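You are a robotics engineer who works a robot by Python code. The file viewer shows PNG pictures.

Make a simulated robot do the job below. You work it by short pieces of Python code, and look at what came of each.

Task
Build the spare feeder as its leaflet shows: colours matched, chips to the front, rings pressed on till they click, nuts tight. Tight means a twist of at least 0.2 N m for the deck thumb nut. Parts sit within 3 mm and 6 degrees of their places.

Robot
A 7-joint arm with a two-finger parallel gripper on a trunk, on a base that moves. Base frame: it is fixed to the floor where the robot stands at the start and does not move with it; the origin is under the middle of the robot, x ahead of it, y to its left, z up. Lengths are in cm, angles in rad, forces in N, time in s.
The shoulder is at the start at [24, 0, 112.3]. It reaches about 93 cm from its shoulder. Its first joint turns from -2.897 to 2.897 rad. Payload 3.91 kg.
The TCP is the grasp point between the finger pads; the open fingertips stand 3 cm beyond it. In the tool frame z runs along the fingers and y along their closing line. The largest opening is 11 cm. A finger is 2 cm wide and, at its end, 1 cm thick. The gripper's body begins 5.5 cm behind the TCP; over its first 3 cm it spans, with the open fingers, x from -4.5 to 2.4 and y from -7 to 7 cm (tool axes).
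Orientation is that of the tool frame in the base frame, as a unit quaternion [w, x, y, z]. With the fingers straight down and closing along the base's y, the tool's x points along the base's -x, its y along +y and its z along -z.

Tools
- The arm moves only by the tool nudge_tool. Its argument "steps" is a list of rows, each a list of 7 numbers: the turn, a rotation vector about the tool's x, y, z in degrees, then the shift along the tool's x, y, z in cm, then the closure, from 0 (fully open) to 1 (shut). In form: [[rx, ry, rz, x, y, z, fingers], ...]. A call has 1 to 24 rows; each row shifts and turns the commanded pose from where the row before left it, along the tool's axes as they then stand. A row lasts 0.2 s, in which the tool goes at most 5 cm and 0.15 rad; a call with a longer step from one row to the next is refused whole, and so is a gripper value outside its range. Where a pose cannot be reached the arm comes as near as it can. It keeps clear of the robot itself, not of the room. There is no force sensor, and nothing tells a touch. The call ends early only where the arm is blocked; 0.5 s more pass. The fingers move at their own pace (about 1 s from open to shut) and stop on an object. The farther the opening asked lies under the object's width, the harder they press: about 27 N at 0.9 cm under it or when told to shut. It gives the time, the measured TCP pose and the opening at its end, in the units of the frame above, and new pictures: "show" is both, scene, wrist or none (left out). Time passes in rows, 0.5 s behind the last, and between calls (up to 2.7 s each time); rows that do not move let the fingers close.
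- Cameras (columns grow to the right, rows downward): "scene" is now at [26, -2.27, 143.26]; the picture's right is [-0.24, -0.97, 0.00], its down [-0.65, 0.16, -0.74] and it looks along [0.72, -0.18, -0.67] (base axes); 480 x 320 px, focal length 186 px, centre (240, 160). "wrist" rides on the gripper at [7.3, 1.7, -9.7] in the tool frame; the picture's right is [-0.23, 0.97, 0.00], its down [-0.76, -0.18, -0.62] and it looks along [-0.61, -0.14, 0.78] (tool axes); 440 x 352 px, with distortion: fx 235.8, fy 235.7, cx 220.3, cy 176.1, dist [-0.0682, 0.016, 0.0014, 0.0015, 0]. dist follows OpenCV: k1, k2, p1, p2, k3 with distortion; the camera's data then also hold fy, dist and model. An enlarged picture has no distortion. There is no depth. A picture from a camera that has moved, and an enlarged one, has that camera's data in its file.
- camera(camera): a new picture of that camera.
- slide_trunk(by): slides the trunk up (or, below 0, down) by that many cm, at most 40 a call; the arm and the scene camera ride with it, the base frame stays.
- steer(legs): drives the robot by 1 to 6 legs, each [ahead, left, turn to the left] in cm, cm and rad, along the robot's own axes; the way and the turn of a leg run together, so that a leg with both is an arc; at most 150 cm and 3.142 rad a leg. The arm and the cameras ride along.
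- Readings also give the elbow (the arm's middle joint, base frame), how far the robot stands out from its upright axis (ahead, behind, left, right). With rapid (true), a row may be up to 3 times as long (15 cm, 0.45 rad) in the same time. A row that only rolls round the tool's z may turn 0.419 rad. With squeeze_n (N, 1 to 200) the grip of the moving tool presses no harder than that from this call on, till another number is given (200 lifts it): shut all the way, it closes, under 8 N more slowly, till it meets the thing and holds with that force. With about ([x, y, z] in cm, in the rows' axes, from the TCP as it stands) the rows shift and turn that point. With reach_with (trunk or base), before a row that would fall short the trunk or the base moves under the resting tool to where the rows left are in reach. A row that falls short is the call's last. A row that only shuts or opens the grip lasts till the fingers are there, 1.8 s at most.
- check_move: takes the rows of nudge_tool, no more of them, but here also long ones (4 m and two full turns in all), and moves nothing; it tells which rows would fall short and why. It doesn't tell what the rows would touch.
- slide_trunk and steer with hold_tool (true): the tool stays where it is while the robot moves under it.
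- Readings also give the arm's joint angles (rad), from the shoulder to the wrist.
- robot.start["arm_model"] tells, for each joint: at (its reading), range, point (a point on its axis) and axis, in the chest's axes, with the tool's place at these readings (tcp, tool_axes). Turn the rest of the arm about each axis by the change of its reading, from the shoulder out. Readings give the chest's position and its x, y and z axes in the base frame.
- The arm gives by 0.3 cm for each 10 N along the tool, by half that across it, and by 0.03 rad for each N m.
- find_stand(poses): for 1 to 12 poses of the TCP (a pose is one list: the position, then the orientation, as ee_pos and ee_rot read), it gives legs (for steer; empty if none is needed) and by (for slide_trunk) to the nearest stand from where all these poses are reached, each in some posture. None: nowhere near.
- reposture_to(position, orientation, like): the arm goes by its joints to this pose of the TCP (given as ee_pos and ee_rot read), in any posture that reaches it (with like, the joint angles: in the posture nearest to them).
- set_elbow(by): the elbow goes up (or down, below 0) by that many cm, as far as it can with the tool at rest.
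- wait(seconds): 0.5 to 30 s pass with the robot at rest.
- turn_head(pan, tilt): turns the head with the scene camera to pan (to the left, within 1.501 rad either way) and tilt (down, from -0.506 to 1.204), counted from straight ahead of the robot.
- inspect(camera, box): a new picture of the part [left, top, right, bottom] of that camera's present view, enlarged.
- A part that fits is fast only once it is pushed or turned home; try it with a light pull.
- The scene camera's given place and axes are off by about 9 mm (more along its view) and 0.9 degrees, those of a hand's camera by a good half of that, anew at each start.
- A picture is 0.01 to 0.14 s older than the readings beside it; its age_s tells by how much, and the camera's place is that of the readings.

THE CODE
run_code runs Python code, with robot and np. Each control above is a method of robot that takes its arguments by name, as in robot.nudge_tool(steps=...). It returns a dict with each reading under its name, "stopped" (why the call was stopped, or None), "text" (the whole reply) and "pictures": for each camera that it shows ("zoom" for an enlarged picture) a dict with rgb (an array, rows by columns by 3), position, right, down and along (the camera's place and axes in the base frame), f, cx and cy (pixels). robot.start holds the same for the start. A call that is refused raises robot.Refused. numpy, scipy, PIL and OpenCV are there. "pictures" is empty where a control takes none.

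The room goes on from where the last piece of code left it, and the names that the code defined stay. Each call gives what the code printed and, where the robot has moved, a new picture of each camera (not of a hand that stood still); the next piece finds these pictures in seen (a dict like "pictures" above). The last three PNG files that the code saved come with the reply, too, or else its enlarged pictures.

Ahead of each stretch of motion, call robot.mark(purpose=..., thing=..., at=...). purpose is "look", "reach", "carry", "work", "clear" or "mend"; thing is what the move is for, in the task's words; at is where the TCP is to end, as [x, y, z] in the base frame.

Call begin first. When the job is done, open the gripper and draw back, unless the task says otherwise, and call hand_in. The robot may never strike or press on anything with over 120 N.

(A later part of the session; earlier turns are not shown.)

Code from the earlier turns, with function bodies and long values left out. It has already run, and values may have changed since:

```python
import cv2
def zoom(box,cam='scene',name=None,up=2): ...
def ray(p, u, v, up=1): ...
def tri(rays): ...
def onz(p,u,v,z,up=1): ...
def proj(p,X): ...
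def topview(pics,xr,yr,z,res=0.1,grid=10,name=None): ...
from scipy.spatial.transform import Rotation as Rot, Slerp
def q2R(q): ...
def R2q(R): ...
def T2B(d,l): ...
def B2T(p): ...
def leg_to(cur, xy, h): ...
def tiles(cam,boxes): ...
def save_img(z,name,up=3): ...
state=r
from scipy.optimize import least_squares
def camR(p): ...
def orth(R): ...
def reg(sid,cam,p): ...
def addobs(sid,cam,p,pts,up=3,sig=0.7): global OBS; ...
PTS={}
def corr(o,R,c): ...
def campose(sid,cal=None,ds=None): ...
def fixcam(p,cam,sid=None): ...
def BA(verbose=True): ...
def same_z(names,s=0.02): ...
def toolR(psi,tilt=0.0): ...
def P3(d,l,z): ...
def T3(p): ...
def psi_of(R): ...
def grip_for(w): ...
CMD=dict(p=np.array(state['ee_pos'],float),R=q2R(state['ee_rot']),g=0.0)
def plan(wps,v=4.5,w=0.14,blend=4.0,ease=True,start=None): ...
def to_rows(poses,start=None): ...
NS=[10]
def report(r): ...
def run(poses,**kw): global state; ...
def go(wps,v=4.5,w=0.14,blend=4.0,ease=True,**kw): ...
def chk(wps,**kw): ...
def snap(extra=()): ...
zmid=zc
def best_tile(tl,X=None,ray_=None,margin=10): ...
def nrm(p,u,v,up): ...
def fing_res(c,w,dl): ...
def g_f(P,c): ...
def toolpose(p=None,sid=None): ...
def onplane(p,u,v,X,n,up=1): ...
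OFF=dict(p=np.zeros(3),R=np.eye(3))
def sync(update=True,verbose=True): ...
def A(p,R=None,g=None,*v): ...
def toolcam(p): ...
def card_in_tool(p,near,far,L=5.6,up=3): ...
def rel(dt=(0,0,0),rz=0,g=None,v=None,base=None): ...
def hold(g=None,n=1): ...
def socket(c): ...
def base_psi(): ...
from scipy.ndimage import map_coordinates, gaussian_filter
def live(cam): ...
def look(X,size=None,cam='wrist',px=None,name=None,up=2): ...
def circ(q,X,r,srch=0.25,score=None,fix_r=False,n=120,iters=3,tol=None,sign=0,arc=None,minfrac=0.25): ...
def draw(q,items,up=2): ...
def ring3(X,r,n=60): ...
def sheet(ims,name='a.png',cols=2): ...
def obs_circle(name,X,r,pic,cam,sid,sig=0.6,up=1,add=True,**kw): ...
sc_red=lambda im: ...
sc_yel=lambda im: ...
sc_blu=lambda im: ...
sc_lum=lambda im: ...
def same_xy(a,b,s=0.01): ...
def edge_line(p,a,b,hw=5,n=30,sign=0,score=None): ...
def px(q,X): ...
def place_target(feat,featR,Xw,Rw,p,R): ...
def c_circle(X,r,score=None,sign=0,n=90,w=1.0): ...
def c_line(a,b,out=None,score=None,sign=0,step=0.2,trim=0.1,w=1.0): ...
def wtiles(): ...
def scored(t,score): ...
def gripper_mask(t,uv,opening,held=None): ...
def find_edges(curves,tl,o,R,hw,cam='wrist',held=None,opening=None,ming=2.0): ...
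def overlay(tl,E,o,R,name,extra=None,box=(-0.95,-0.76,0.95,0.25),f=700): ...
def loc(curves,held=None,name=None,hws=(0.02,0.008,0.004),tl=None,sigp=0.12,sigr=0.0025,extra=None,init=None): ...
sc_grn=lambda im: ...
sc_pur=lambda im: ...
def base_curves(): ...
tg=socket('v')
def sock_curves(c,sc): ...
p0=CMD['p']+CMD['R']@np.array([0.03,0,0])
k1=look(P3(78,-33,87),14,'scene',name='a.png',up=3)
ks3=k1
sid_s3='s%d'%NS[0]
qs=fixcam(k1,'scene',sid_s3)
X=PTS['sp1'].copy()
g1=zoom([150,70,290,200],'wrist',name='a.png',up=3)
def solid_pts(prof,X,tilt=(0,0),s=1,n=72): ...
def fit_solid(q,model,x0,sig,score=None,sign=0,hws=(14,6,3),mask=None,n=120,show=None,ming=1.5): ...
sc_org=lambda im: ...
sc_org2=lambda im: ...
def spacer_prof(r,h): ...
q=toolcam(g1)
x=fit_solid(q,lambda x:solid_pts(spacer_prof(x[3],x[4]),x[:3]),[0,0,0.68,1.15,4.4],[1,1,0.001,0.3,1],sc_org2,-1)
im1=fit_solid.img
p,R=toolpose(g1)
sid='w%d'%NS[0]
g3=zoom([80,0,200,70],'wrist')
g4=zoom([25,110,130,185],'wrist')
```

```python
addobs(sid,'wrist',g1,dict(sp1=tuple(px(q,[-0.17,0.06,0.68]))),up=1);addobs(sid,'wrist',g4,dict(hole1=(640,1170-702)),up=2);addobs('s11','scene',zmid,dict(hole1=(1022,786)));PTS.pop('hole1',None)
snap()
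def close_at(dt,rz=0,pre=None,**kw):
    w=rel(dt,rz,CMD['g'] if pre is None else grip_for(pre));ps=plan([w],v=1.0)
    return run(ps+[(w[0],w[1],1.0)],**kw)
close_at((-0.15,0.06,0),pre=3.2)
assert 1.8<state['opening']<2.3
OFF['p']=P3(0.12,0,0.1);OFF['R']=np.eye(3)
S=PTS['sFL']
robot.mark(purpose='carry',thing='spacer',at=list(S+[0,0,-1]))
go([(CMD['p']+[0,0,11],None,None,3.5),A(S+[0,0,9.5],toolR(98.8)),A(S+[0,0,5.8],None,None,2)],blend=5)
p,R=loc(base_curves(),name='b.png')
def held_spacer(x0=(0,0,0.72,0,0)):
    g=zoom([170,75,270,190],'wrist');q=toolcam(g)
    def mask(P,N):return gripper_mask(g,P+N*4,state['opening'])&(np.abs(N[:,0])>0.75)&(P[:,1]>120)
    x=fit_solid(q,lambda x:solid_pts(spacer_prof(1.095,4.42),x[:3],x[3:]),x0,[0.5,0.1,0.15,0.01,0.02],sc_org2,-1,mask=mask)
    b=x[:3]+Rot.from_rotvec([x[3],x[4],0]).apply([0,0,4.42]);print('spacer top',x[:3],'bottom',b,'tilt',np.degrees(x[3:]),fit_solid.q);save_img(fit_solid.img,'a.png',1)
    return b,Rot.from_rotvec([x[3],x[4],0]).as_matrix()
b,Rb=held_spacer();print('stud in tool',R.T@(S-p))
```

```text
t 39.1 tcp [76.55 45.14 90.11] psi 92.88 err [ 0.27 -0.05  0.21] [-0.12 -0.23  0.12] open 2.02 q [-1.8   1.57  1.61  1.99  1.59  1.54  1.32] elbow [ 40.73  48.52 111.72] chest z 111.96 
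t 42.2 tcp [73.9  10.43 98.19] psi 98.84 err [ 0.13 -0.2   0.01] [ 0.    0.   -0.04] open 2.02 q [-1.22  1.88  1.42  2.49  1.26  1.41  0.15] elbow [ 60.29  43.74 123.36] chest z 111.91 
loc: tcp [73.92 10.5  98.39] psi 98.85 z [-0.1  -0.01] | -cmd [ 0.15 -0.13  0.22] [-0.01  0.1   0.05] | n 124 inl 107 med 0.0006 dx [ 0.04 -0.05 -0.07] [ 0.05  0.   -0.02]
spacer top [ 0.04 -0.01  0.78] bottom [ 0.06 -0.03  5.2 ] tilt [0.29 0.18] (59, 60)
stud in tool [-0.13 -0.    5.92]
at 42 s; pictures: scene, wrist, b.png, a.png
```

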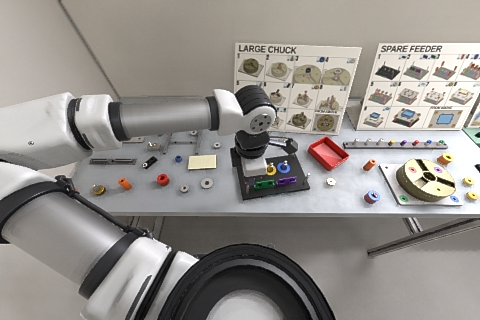

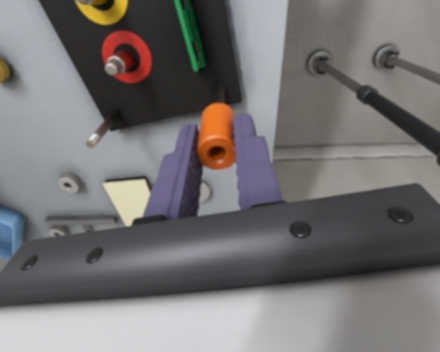

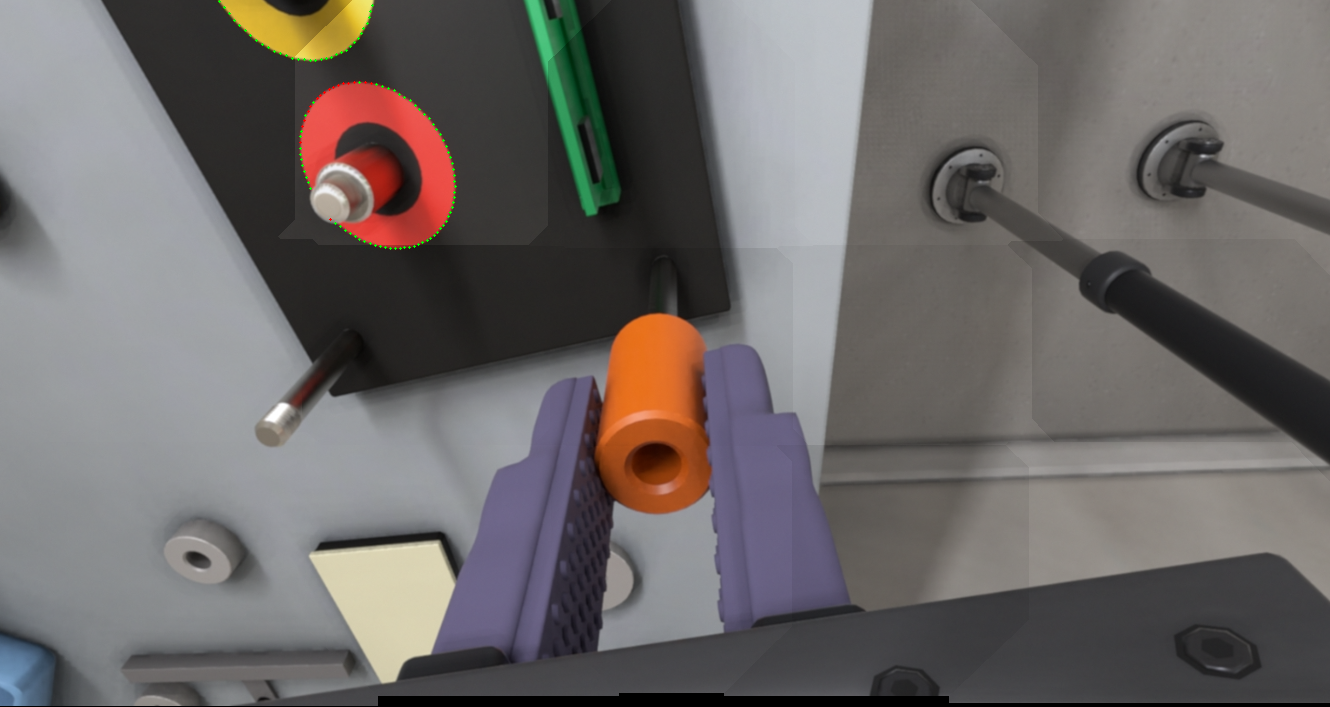

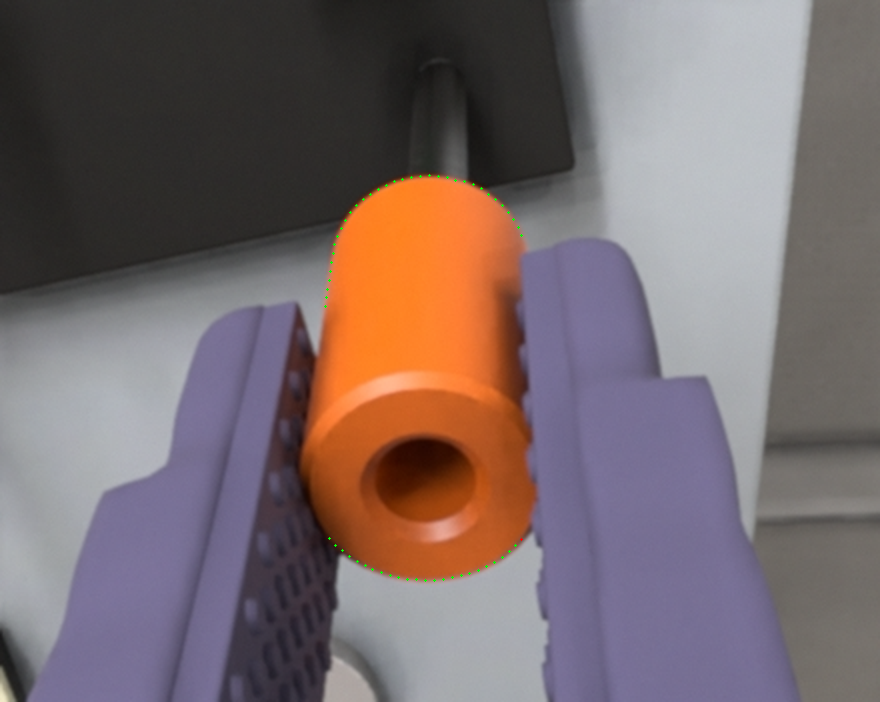

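```python
def record(names=('aR','aY','aB')):
    sid='w%d'%NS[0]
    for k,sc in(('R',sc_red),('Y',sc_yel),('B',sc_blu)):
        if 'a'+k in names:
            obs_circle('a'+k,PTS['a'+k],2.11,look(PTS['a'+k],6),'wrist',sid,score=sc,sign=-1,srch=0.3,sig=0.5)
def slide_on(feat,S,p,R,depth,gap_v=0.45,v=1.4,press=0.1,Rfix=None):
    """feat: lower end of the part (tool frame); S: pin tip (world); depth: how far below the tip it ends"""
    Rn=R if Rfix is None else Rfix
    d=S-(p+Rn@feat);gap=-d[2];print('shift',T3(d))
    Rc=Rn@R.T@CMD['R'];p0=CMD['p']+[d[0],d[1],0]
    zs=[gap*0.3,gap*0.75,gap+0.2,gap+0.6]
    while zs[-1]<gap+depth-0.9:zs.append(min(zs[-1]+v,gap+depth-0.5))
    zs=[z for z in zs if z<gap+depth-0.05]+[gap+depth+press]
    return run([(p0-[0,0,z],Rc,CMD['g']) for z in zs])
ZP=PTS['aR'][2]
slide_on(b,S,p,R,S[2]-ZP)
p,R=loc(base_curves());b,Rb=held_spacer();print('bottom z',(p+R@b)[2],T3(p+R@b-S))
```

```text
shift [-0.06  0.18 -0.72]
t 44.4 tcp [73.89 10.7  91.58] psi 98.68 err [ 0.18 -0.12  0.28] [-0.   -0.    0.12] open 2.01 q [-1.18  1.82  1.65  2.52  1.48  1.32  0.1 ] elbow [ 61.62  43.85 120.28] chest z 111.9 
loc: tcp [73.85 10.78 91.66] psi 98.84 z [ 0.05 -0.06] | -cmd [ 0.13 -0.04  0.36] [-0.06 -0.05  0.04] | n 114 inl 87 med 0.0005 dx [ 0.07  0.06 -0.09] [ 0.01 -0.01 -0.04]
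spacer top [0.09 0.01 0.72] bottom [ 0.09 -0.01  5.14] tilt [0.26 0.05] (44, 50)
bottom z 86.51920907037248 [-0.02  0.05 -5.96]
at 44 s; pictures: scene, wrist, a.png
```

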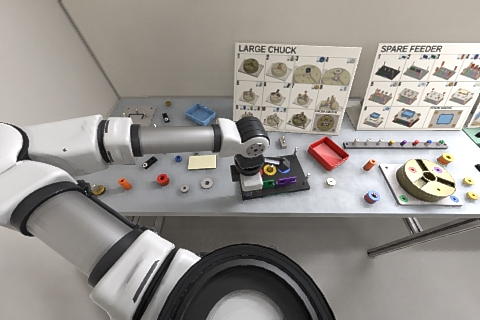

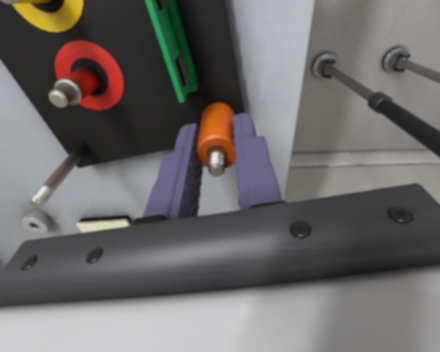

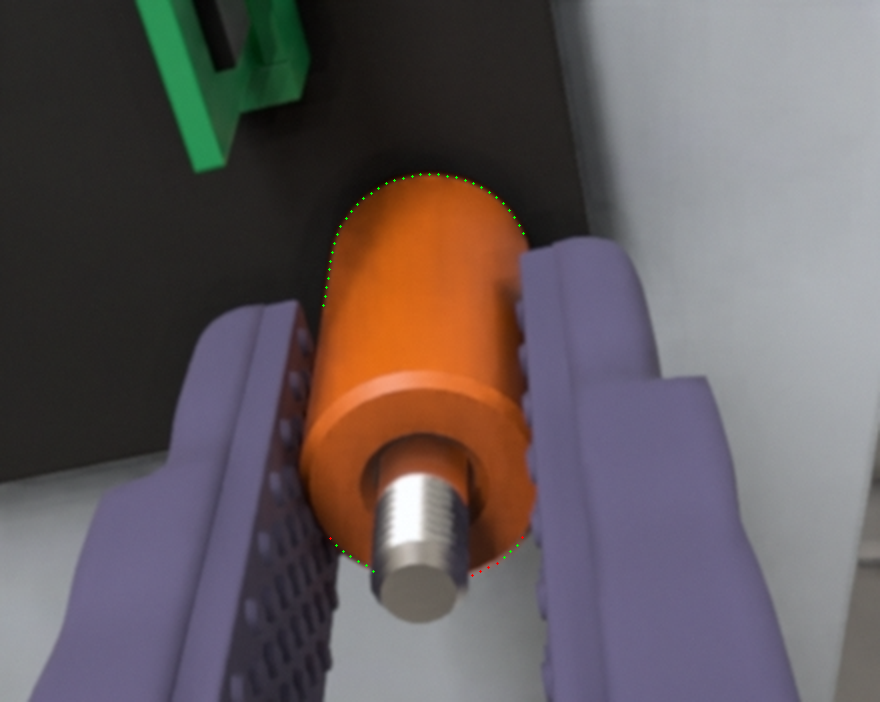

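```python
g=zoom([170,75,270,190],'wrist');sid='w%d'%NS[0]
addobs(sid,'wrist',g,dict(sFL=(419,594)),up=2);record(['aR'])
def release(w,up=0.0):
    p0=CMD['p']+[0,0,up];return run([(p0,CMD['R'],grip_for(w))])
def loose_spacer(x0=(0,0,0.75)):
    g=zoom([150,70,290,200],'wrist');q=toolcam(g)
    x=fit_solid(q,lambda x:solid_pts(spacer_prof(1.095,4.42),x[:3]),x0,[1,1,0.15],sc_org2,-1,hws=(22,8,3));print('spacer',x,fit_solid.q);save_img(fit_solid.img,'a.png',1);return x
robot.mark(purpose='clear',thing='spacer',at=list(CMD['p']+[0,0,6]))
release(3.4)
OFF['p']=P3(0.25,-0.05,0.1);OFF['R']=np.eye(3)
X=PTS['sp2'].copy();X[2]=89.27
robot.mark(purpose='reach',thing='spacer',at=list(X+[0,0,0.75]))
go([(CMD['p']+[0,0,8.5],None,None,3),A(X+[0,0,9],toolR(93),grip_for(4.4)),A(X+[0,0,0.75],None,None,2.5)],blend=4)
x=loose_spacer()
```

```text
aR w30 [81.69  7.41 86.42] r 2.093 frac 0.87
t 44.9 tcp [73.88 10.69 91.57] psi 98.68 err [ 0.17 -0.13  0.27] [-0.   -0.    0.12] open 3.43 q [-1.18  1.82  1.65  2.52  1.48  1.32  0.1 ] elbow [ 61.62  43.85 120.28] chest z 111.91 
t 48.5 tcp [77.33 49.66 89.95] psi 93.13 err [ 0.34 -0.    0.03] [-0.23  0.12 -0.13] open 4.45 q [-1.78  1.6   1.63  1.85  1.55  1.51  1.45] elbow [ 41.16  48.74 112.9 ] chest z 111.91 
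spacer [ 0.02 -0.09  0.8 ] (111, 120)
at 49 s; pictures: scene, wrist, a.png
```

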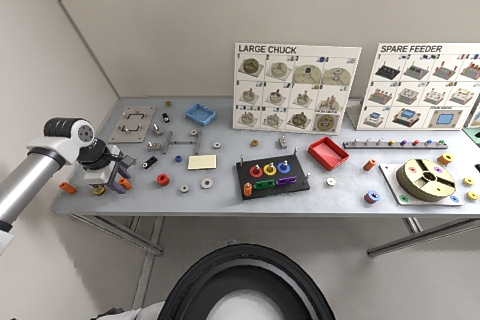

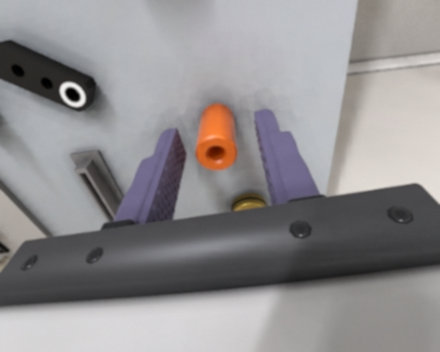

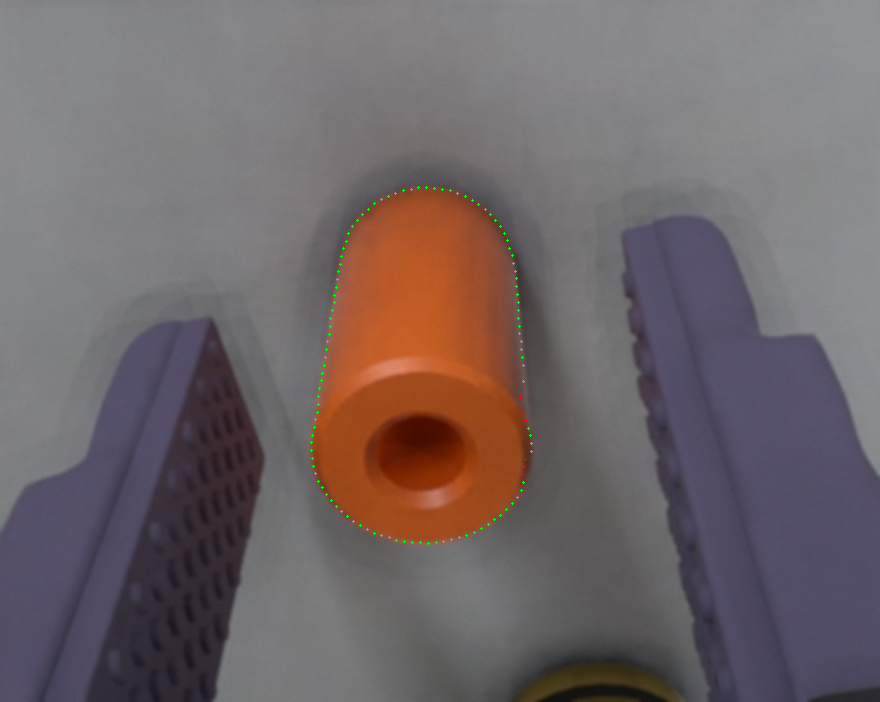

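```python
def carry_spacer(S,via=None,psi=98.8,tilt=0):
    OFF['p']=P3(0.13,-0.05,0.18);OFF['R']=np.eye(3)
    robot.mark(purpose='carry',thing='spacer',at=list(S+[0,0,-1]))
    go([(CMD['p']+[0,0,11],None,None,3.5),A(S+[0,0,9.5],toolR(psi)),A(S+[0,0,5.8],None,None,2)],blend=5)
    p,R=loc(base_curves(),name='b.png');b,Rb=held_spacer();print('stud in tool',R.T@(S-p));return p,R,b
close_at((x[0],x[1],0),pre=3.0)
assert 1.8<state['opening']<2.3
S=PTS['sBL'];p,R,b=carry_spacer(S)
```

```text
t 49.7 tcp [77.33 49.62 90.  ] psi 93.13 err [ 0.26 -0.03  0.08] [-0.23  0.12 -0.13] open 2.12 q [-1.78  1.6   1.63  1.85  1.55  1.51  1.45] elbow [ 41.22  49.01 113.11] chest z 111.91 
t 52.9 tcp [84.14 12.24 98.08] psi 98.68 err [ 0.15 -0.07 -0.01] [-0.07  0.09  0.12] open 2.12 q [-1.1   1.85  1.52  2.18  1.31  1.45  0.35] elbow [ 63.82  42.05 121.93] chest z 111.96 
loc: tcp [84.07 12.21 98.26] psi 98.69 z [-0.08 -0.1 ] | -cmd [ 0.08 -0.09  0.16] [-0.1   0.08 -0.11] | n 71 inl 71 med 0.0003 dx [-0.03 -0.02 -0.14] [ 0.05 -0.   -0.01]
spacer top [-0.01 -0.01  0.76] bottom [-0.02 -0.    5.18] tilt [-0.05 -0.13] (59, 60)
stud in tool [-0.04 -0.06  5.78]
at 53 s; pictures: scene, wrist, b.png, a.png
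```

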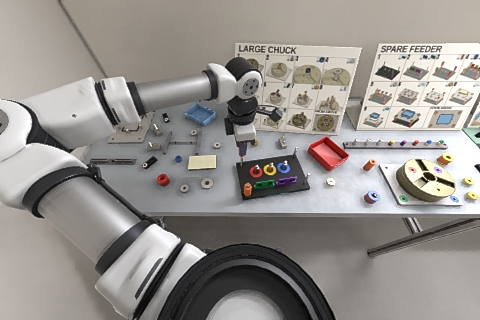

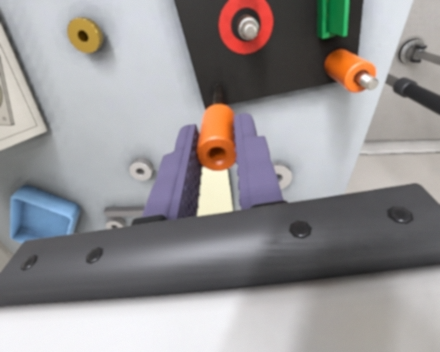

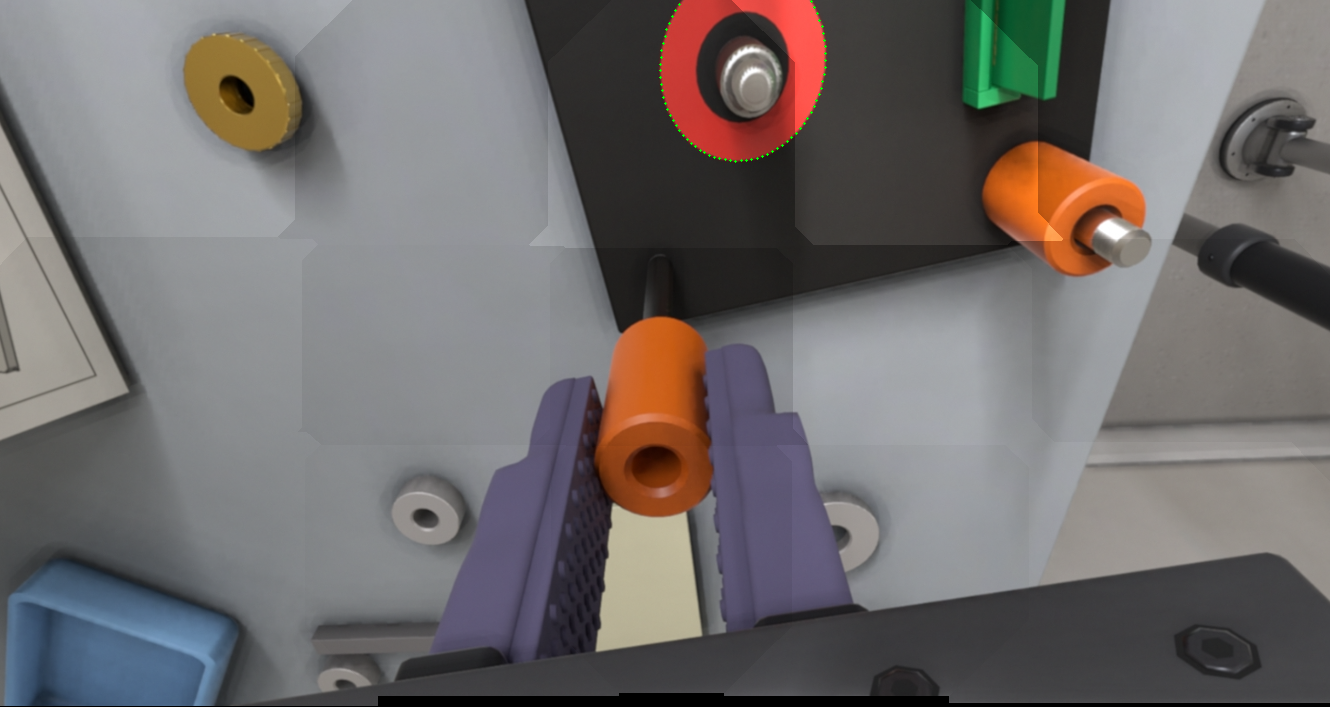

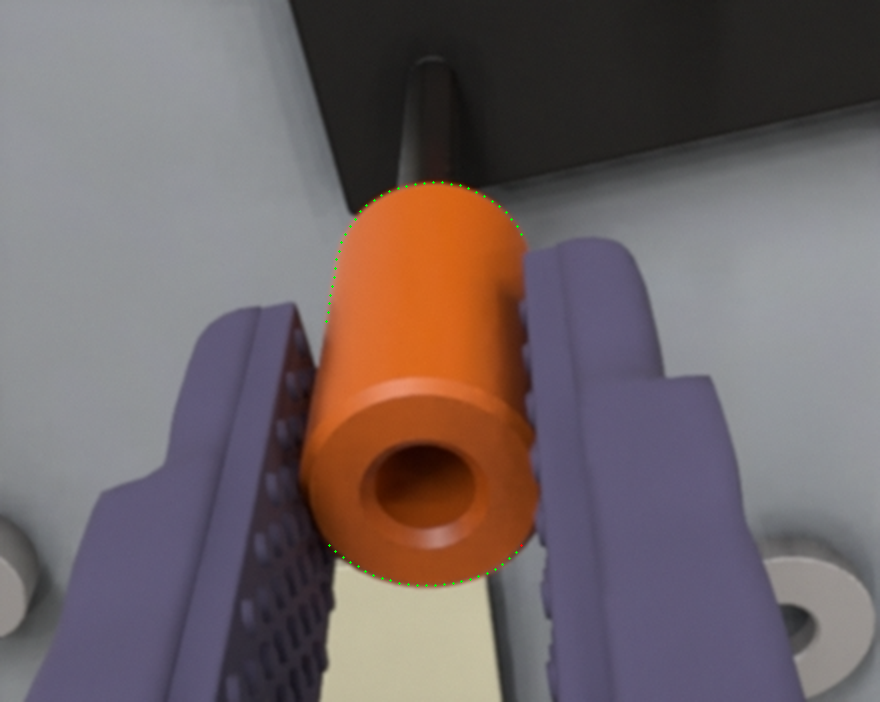

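```python
sid='w%d'%NS[0];record(['aR'])
def click_circle(name,X,r,size=4.5,cam='wrist',**kw):
    return obs_circle(name,X,r,look(X,size,cam),cam,cam[0]+str(NS[0]),**kw)
i1=click_circle('ring2',PTS['ring2'],1.35,srch=0.3)[0]
kn=look(P3(94.5,7,86.3),5);ks=look(PTS['sFL'],4);sidn=sid
sheet([i1,draw(kn,[]),draw(ks,[])],'b.png',2)
slide_on(b,S,p,R,S[2]-ZP)
p,R=loc(base_curves());b,Rb=held_spacer();print('bottom z',(p+R@b)[2],T3(p+R@b-S));save_img(fit_solid.img,'c.png',1)
gBL=zoom([170,75,270,190],'wrist');sidBL='w%d'%NS[0];record(['aR'])
assert abs((p+R@b)[2]-ZP)<0.3
robot.mark(purpose='clear',thing='spacer',at=list(CMD['p']+[0,0,6]))
release(3.4)
OFF['p']=P3(0.2,-0.05,0.1);OFF['R']=np.eye(3)
X=PTS['sp4'].copy();X[2]=89.27;Rt=toolR(90,-18);top_t=np.array([-0.355,0,0.806]);Pg=X-Rt@top_t
robot.mark(purpose='reach',thing='spacer',at=list(Pg))
wps=[(CMD['p']+[0,0,8.5],None,None,3),A(Pg+P3(0,-2.5,8.5),Rt,grip_for(4.4)),A(Pg,None,None,2.5)]
chk(wps)
go(wps,blend=4)
def loose_spacer(x0=(0,0,0.75),tilt=0):
    g=zoom([150,70,290,200],'wrist');q=toolcam(g)
    x=fit_solid(q,lambda x:solid_pts(spacer_prof(1.095,4.42),x[:3],(0,np.radians(tilt))),x0,[1,1,0.15],sc_org2,-1,hws=(22,8,3));print('spacer',x,fit_solid.q);save_img(fit_solid.img,'a.png',1);return x
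x=loose_spacer(top_t,18)
```

```text
aR w34 [81.68  7.55 86.42] r 2.093 frac 0.78
ring2 w34 [94.02 21.4  86.23] r 1.289 frac 0.97
shift [ 0.05  0.03 -0.6 ]
t 55.2 tcp [84.22 12.31 91.43] psi 98.68 err [ 0.17 -0.03  0.09] [-0.07  0.09  0.12] open 2.12 q [-1.08  1.77  1.68  2.2   1.46  1.36  0.32] elbow [ 65.09  42.19 118.97] chest z 111.96 
loc: tcp [84.22 12.34 91.61] psi 98.69 z [-0.08 -0.1 ] | -cmd [0.18 0.   0.27] [-0.1   0.08 -0.11] | n 70 inl 70 med 0.0002 dx [-0.01 -0.06  0.  ] [ 0.02 -0.   -0.  ]
spacer top [0.01 0.01 0.71] bottom [ 0.   -0.    5.13] tilt [ 0.11 -0.08] (47, 50)
bottom z 86.47544369368964 [ 0.09  0.07 -6.  ]
aR w35 [81.69  7.48 86.42] r 2.119 frac 0.77
t 55.9 tcp [84.22 12.3  91.42] psi 98.68 err [ 0.18 -0.04  0.08] [-0.07  0.09  0.12] open 3.38 q [-1.08  1.77  1.68  2.2   1.46  1.36  0.32] elbow [ 65.09  42.19 118.97] chest z 111.96 
every row is in reach
t 60.3 tcp [76.34 66.68 89.8 ] psi 90.14 err [ 0.46 -0.04 -0.03] [-0.49  0.06  0.01] open 4.4 q [-1.74  1.68  1.75  1.52  1.77  1.34  1.74] elbow [ 42.41  48.79 114.96] chest z 111.96 
spacer [-0.4   0.01  0.76] (99, 120)
at 60 s; pictures: scene, wrist, b.png, c.png, a.png
```

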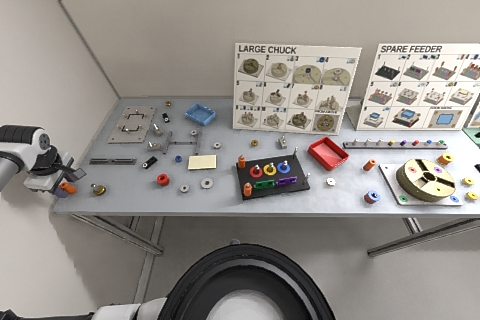

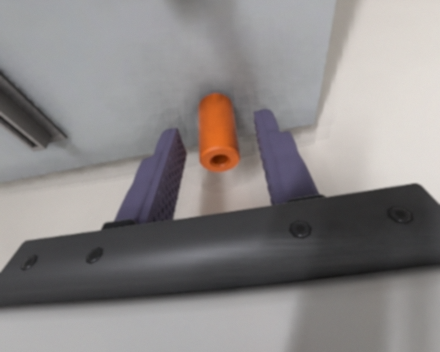

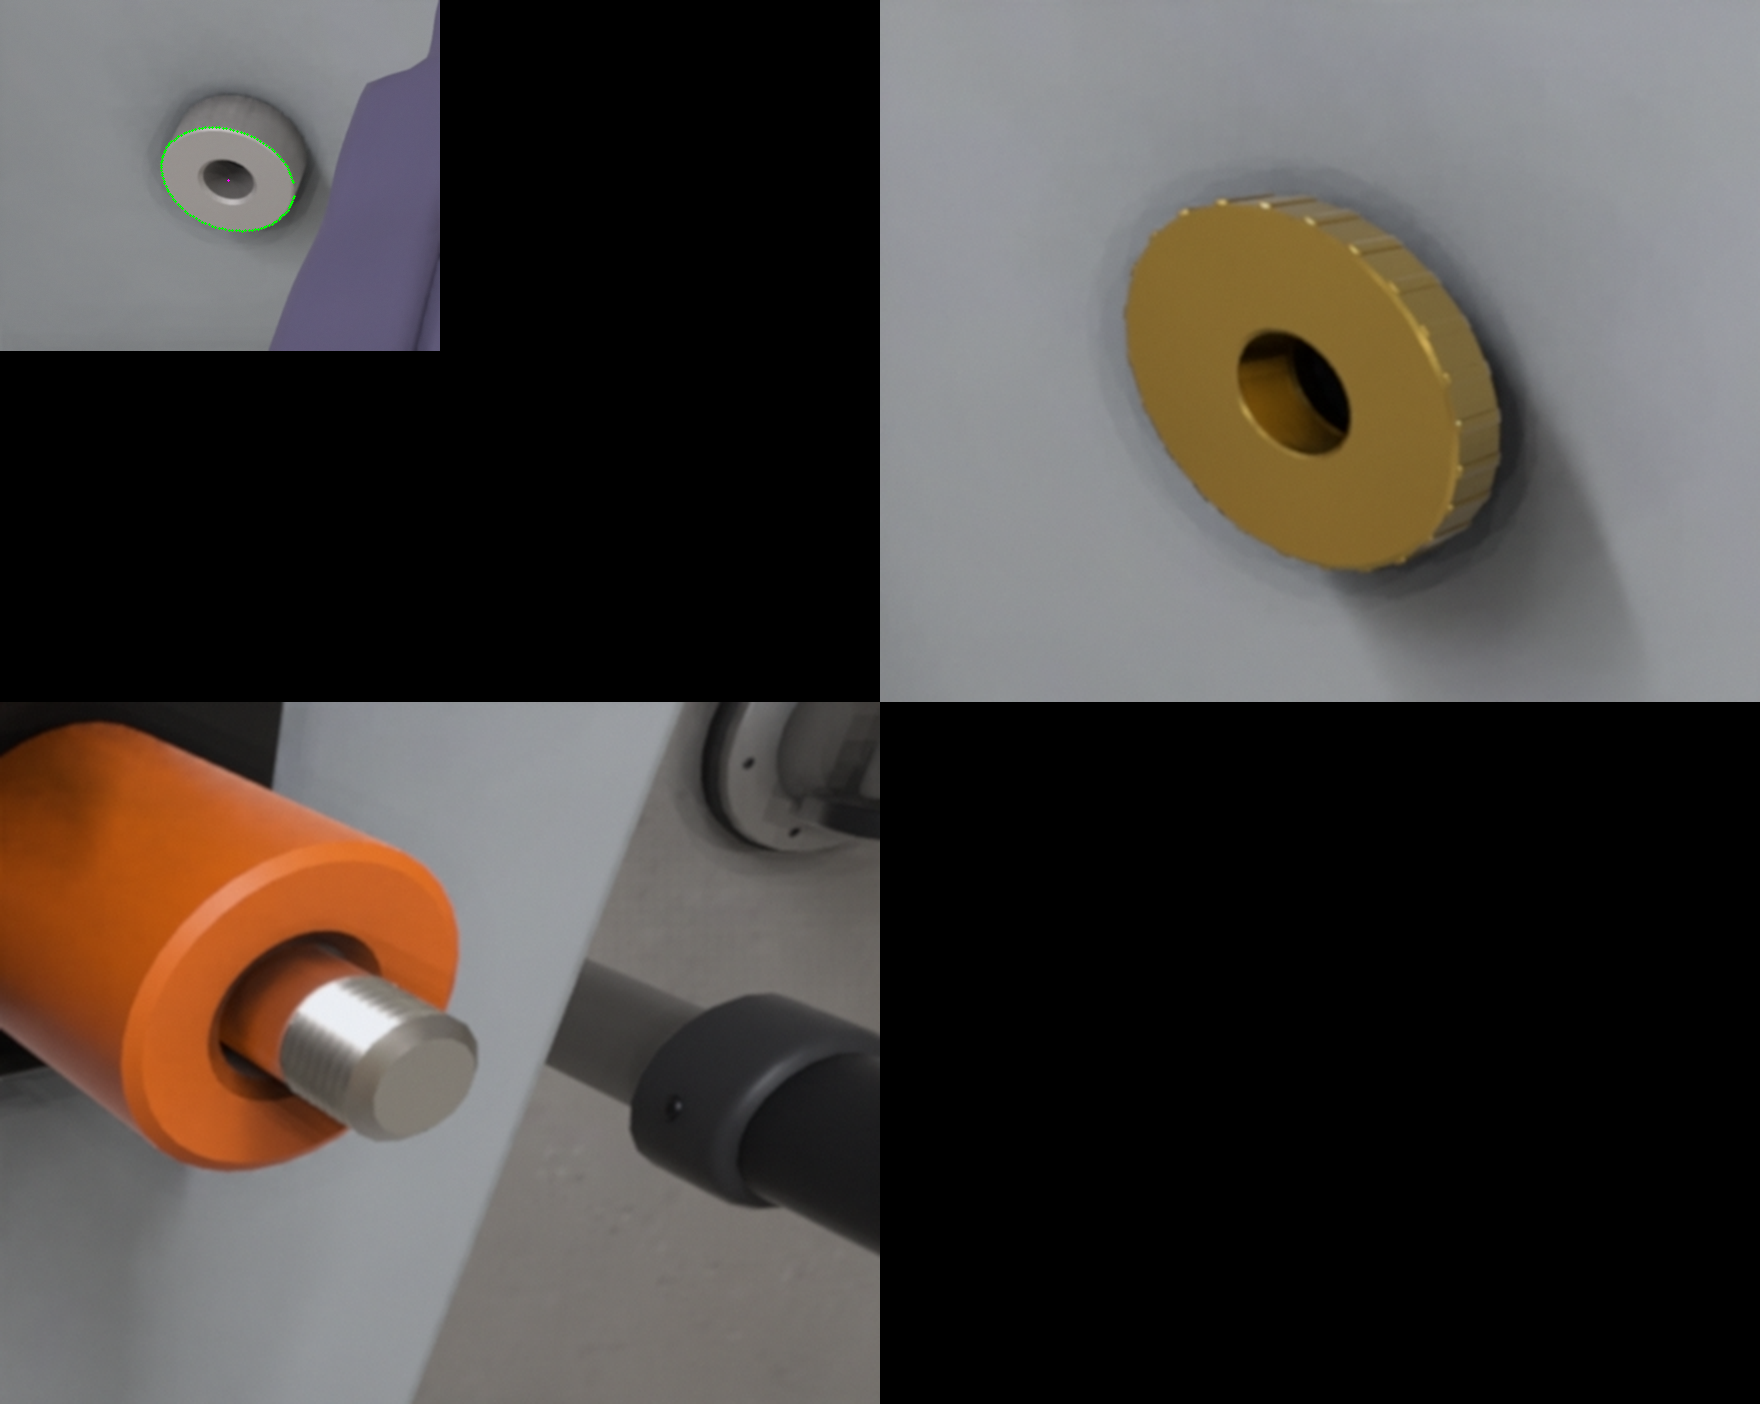

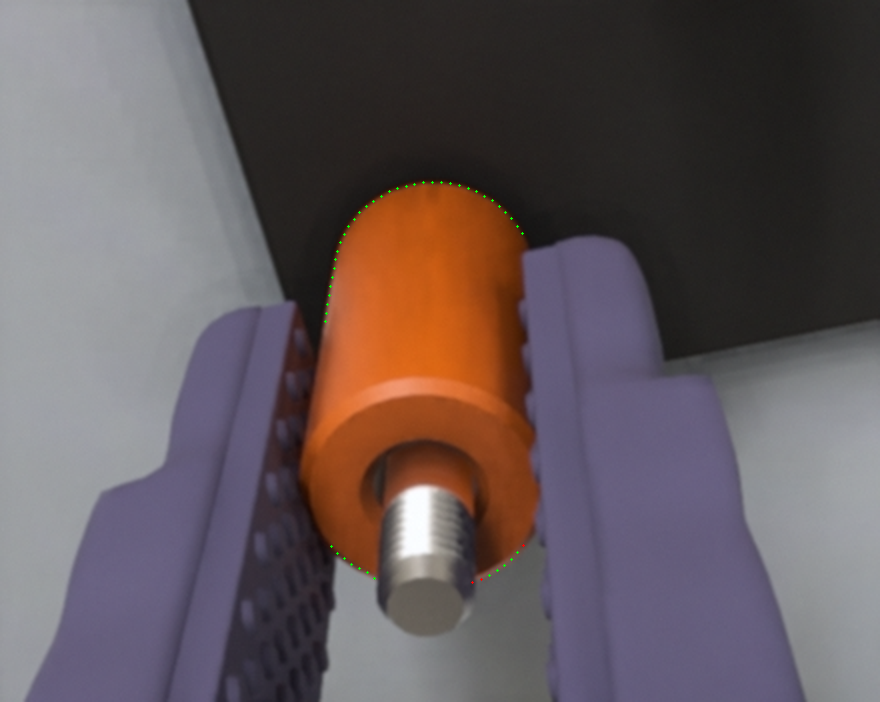

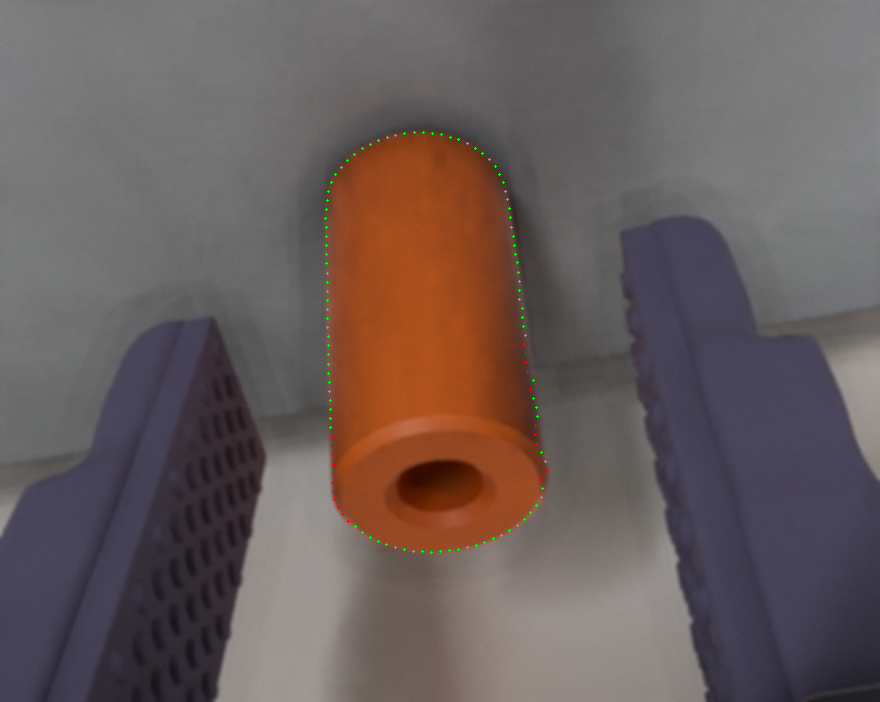

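```python
addobs(sidn,'wrist',kn,dict(nutB=(1294-880,392)),up=2);addobs(sidn,'wrist',ks,dict(sFL=(424,1087-702)),up=2);addobs(sidBL,'wrist',gBL,dict(sBL=(425,607)),up=2)
close_at((0,0,0),pre=3.0)
assert 1.8<state['opening']<2.3
S=PTS['sBR'];Rt=toolR(98.8,-18);b0=np.array([0.966,0,4.96]);Ph=S+[0,0,0.65]-Rt@b0
OFF['p']=P3(0.1,-0.05,0.15);OFF['R']=np.eye(3)
robot.mark(purpose='carry',thing='spacer',at=list(Ph-[0,0,6.7]))
go([(CMD['p']+P3(0,-1,5),None,None,3),(CMD['p']+P3(1,-7,11.5),None,None),A(Ph+[0,0,3.8],Rt),A(Ph,None,None,2)],blend=4)
p,R=loc(base_curves(),name='b.png');b,Rb=held_spacer((-0.4,0,0.76,0,np.radians(18)));print('stud in tool',R.T@(S-p),'axis',np.degrees(T3(R@Rb[:,2])[:2]))
```

```text
t 61.5 tcp [76.34 66.68 89.8 ] psi 90.14 err [ 0.46 -0.04 -0.03] [-0.49  0.06  0.01] open 2.07 q [-1.74  1.68  1.75  1.52  1.77  1.34  1.74] elbow [ 42.41  48.79 114.96] chest z 111.96 
t 66.4 tcp [87.22 -6.53 98.01] psi 98.78 err [ 0.22 -0.07  0.02] [-0.01  0.08  0.03] open 2.07 q [-0.36  1.9   1.69  1.8   1.28  1.71  0.03] elbow [ 78.29  21.5  122.83] chest z 111.78 
loc: tcp [87.17 -6.47 98.  ] psi 98.64 z [-2.82 17.58] | -cmd [ 0.17 -0.02  0.01] [ 0.08  0.17 -0.16] | n 133 inl 130 med 0.0002 dx [-0.08  0.07  0.03] [-0.02 -0.03 -0.04]
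spacer top [-0.38  0.    0.72] bottom [ 1.   -0.01  4.92] tilt [ 0.12 18.25] (60, 63)
stud in tool [1.16 0.06 5.43] axis [-0.02 -0.14]
at 66 s; pictures: scene, wrist, b.png, a.png
```

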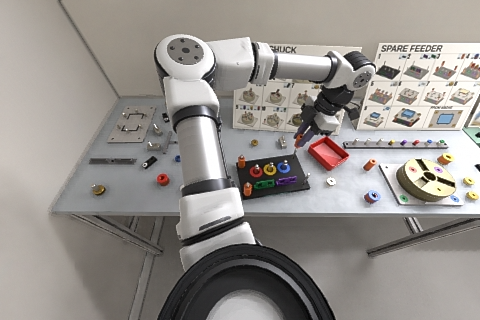

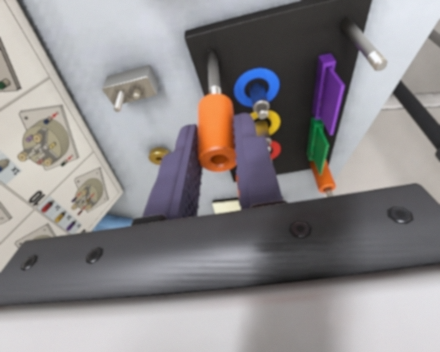

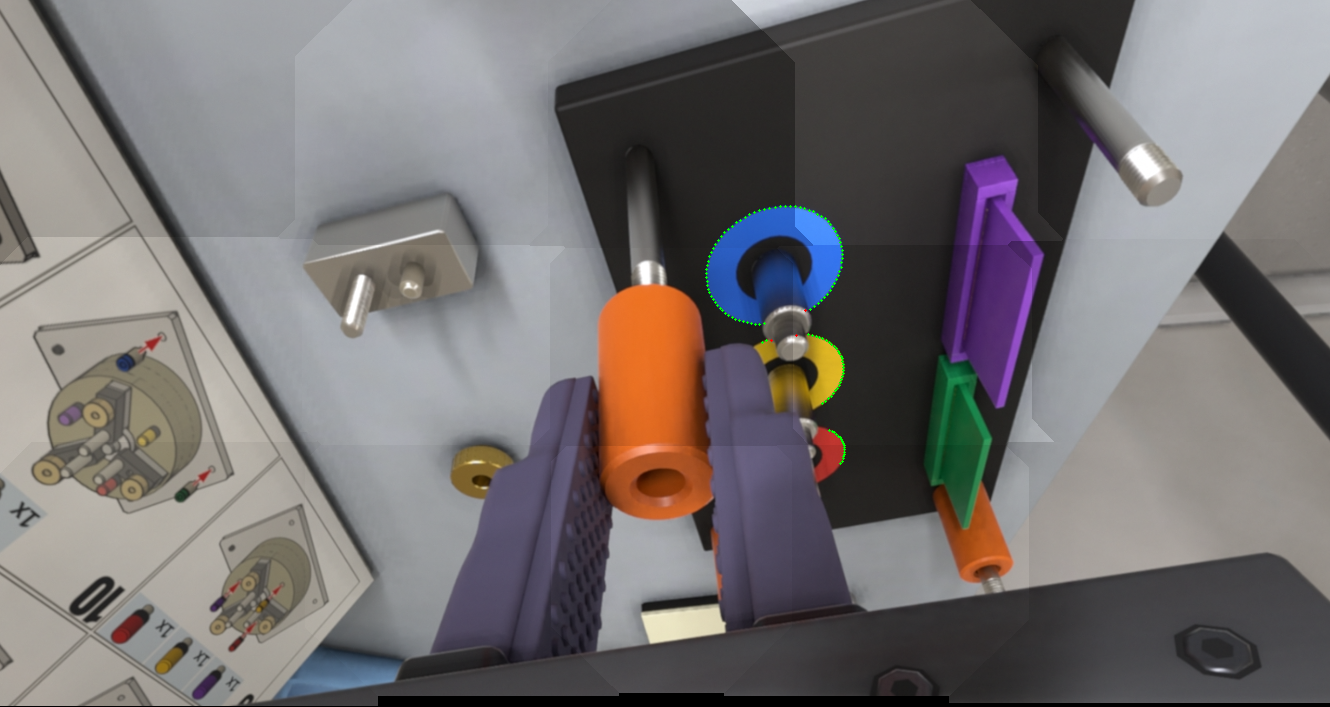

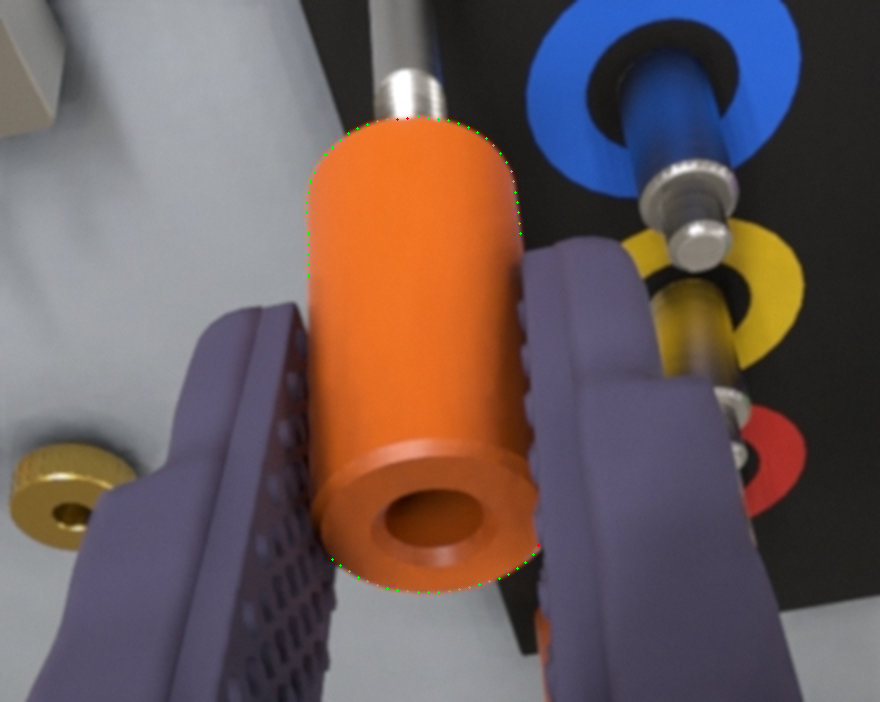

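```python
record(['aB']);sid='w%d'%NS[0];kk=look(PTS['sFR'],3);kk2=look(PTS['pBR'],4);sidk=sid
slide_on(b,S,p,R,S[2]-ZP)
p,R=loc(base_curves());b,Rb=held_spacer((-0.4,0,0.76,0,np.radians(18)));print('bottom z',(p+R@b)[2],T3(p+R@b-S))
gBR=zoom([170,95,270,200],'wrist');sidBR='w%d'%NS[0];record(['aB'])
sheet([draw(kk,[]),draw(kk2,[]),draw(gBR,[])],'b.png')
assert abs((p+R@b)[2]-ZP)<0.3
robot.mark(purpose='clear',thing='spacer',at=list(CMD['p']+[0,0,6]))
release(3.4)
OFF['p']=P3(0.1,-0.15,0.1);OFF['R']=np.eye(3)
X=onz(fixcam(ks3,'scene',sid_s3),583,186,89.27,3);print(T3(X))
robot.mark(purpose='reach',thing='spacer',at=list(X+[0,0,0.75]))
go([(CMD['p']+[0,0,8.5],None,None,3),A(X+[0,0,9],toolR(95),grip_for(4.8)),A(X+[0,0,0.75],None,None,2.5)],blend=4)
x=loose_spacer()
```

```text
aB w39 [83.07 -2.13 86.42] r 2.098 frac 0.88
shift [-0.07  0.   -0.53]
t 68.5 tcp [87.11 -6.42 91.27] psi 98.78 err [ 0.18  0.03 -0.04] [-0.01  0.08  0.03] open 2.07 q [-0.35  1.81  1.79  1.82  1.38  1.62 -0.  ] elbow [ 79.27  21.36 119.61] chest z 111.78 
loc: tcp [87.   -6.31 91.39] psi 98.73 z [-2.77 17.47] | -cmd [0.07 0.14 0.09] [-0.04  0.09 -0.07] | n 66 inl 66 med 0.0003 dx [ 0.02 -0.05 -0.08] [-0.    0.01  0.02]
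spacer top [-0.37  0.01  0.7 ] bottom [ 1.02 -0.01  4.9 ] tilt [ 0.24 18.38] (54, 55)
bottom z 86.41957205521108 [-0.08  0.12 -6.06]
aB w40 [83.2  -1.94 86.42] r 2.096 frac 0.48
t 69.3 tcp [87.11 -6.42 91.25] psi 98.60 err [ 0.18  0.03 -0.06] [0.11 0.16 0.17] open 3.36 q [-0.35  1.81  1.79  1.82  1.38  1.62 -0.  ] elbow [ 79.27  21.36 119.61] chest z 111.78 
[ 83.23 -31.25  89.27]
t 72.3 tcp [ 83.33 -31.1   90.14] psi 95.17 err [0.2  0.   0.22] [-0.27 -0.21 -0.17] open 4.75 q [ 0.14  1.7   1.74  1.46  1.42  1.42 -0.09] elbow [ 79.99   4.49 115.75] chest z 111.78 
spacer [0.08 0.12 0.82] (114, 120)
at 72 s; pictures: scene, wrist, b.png, a.png
```

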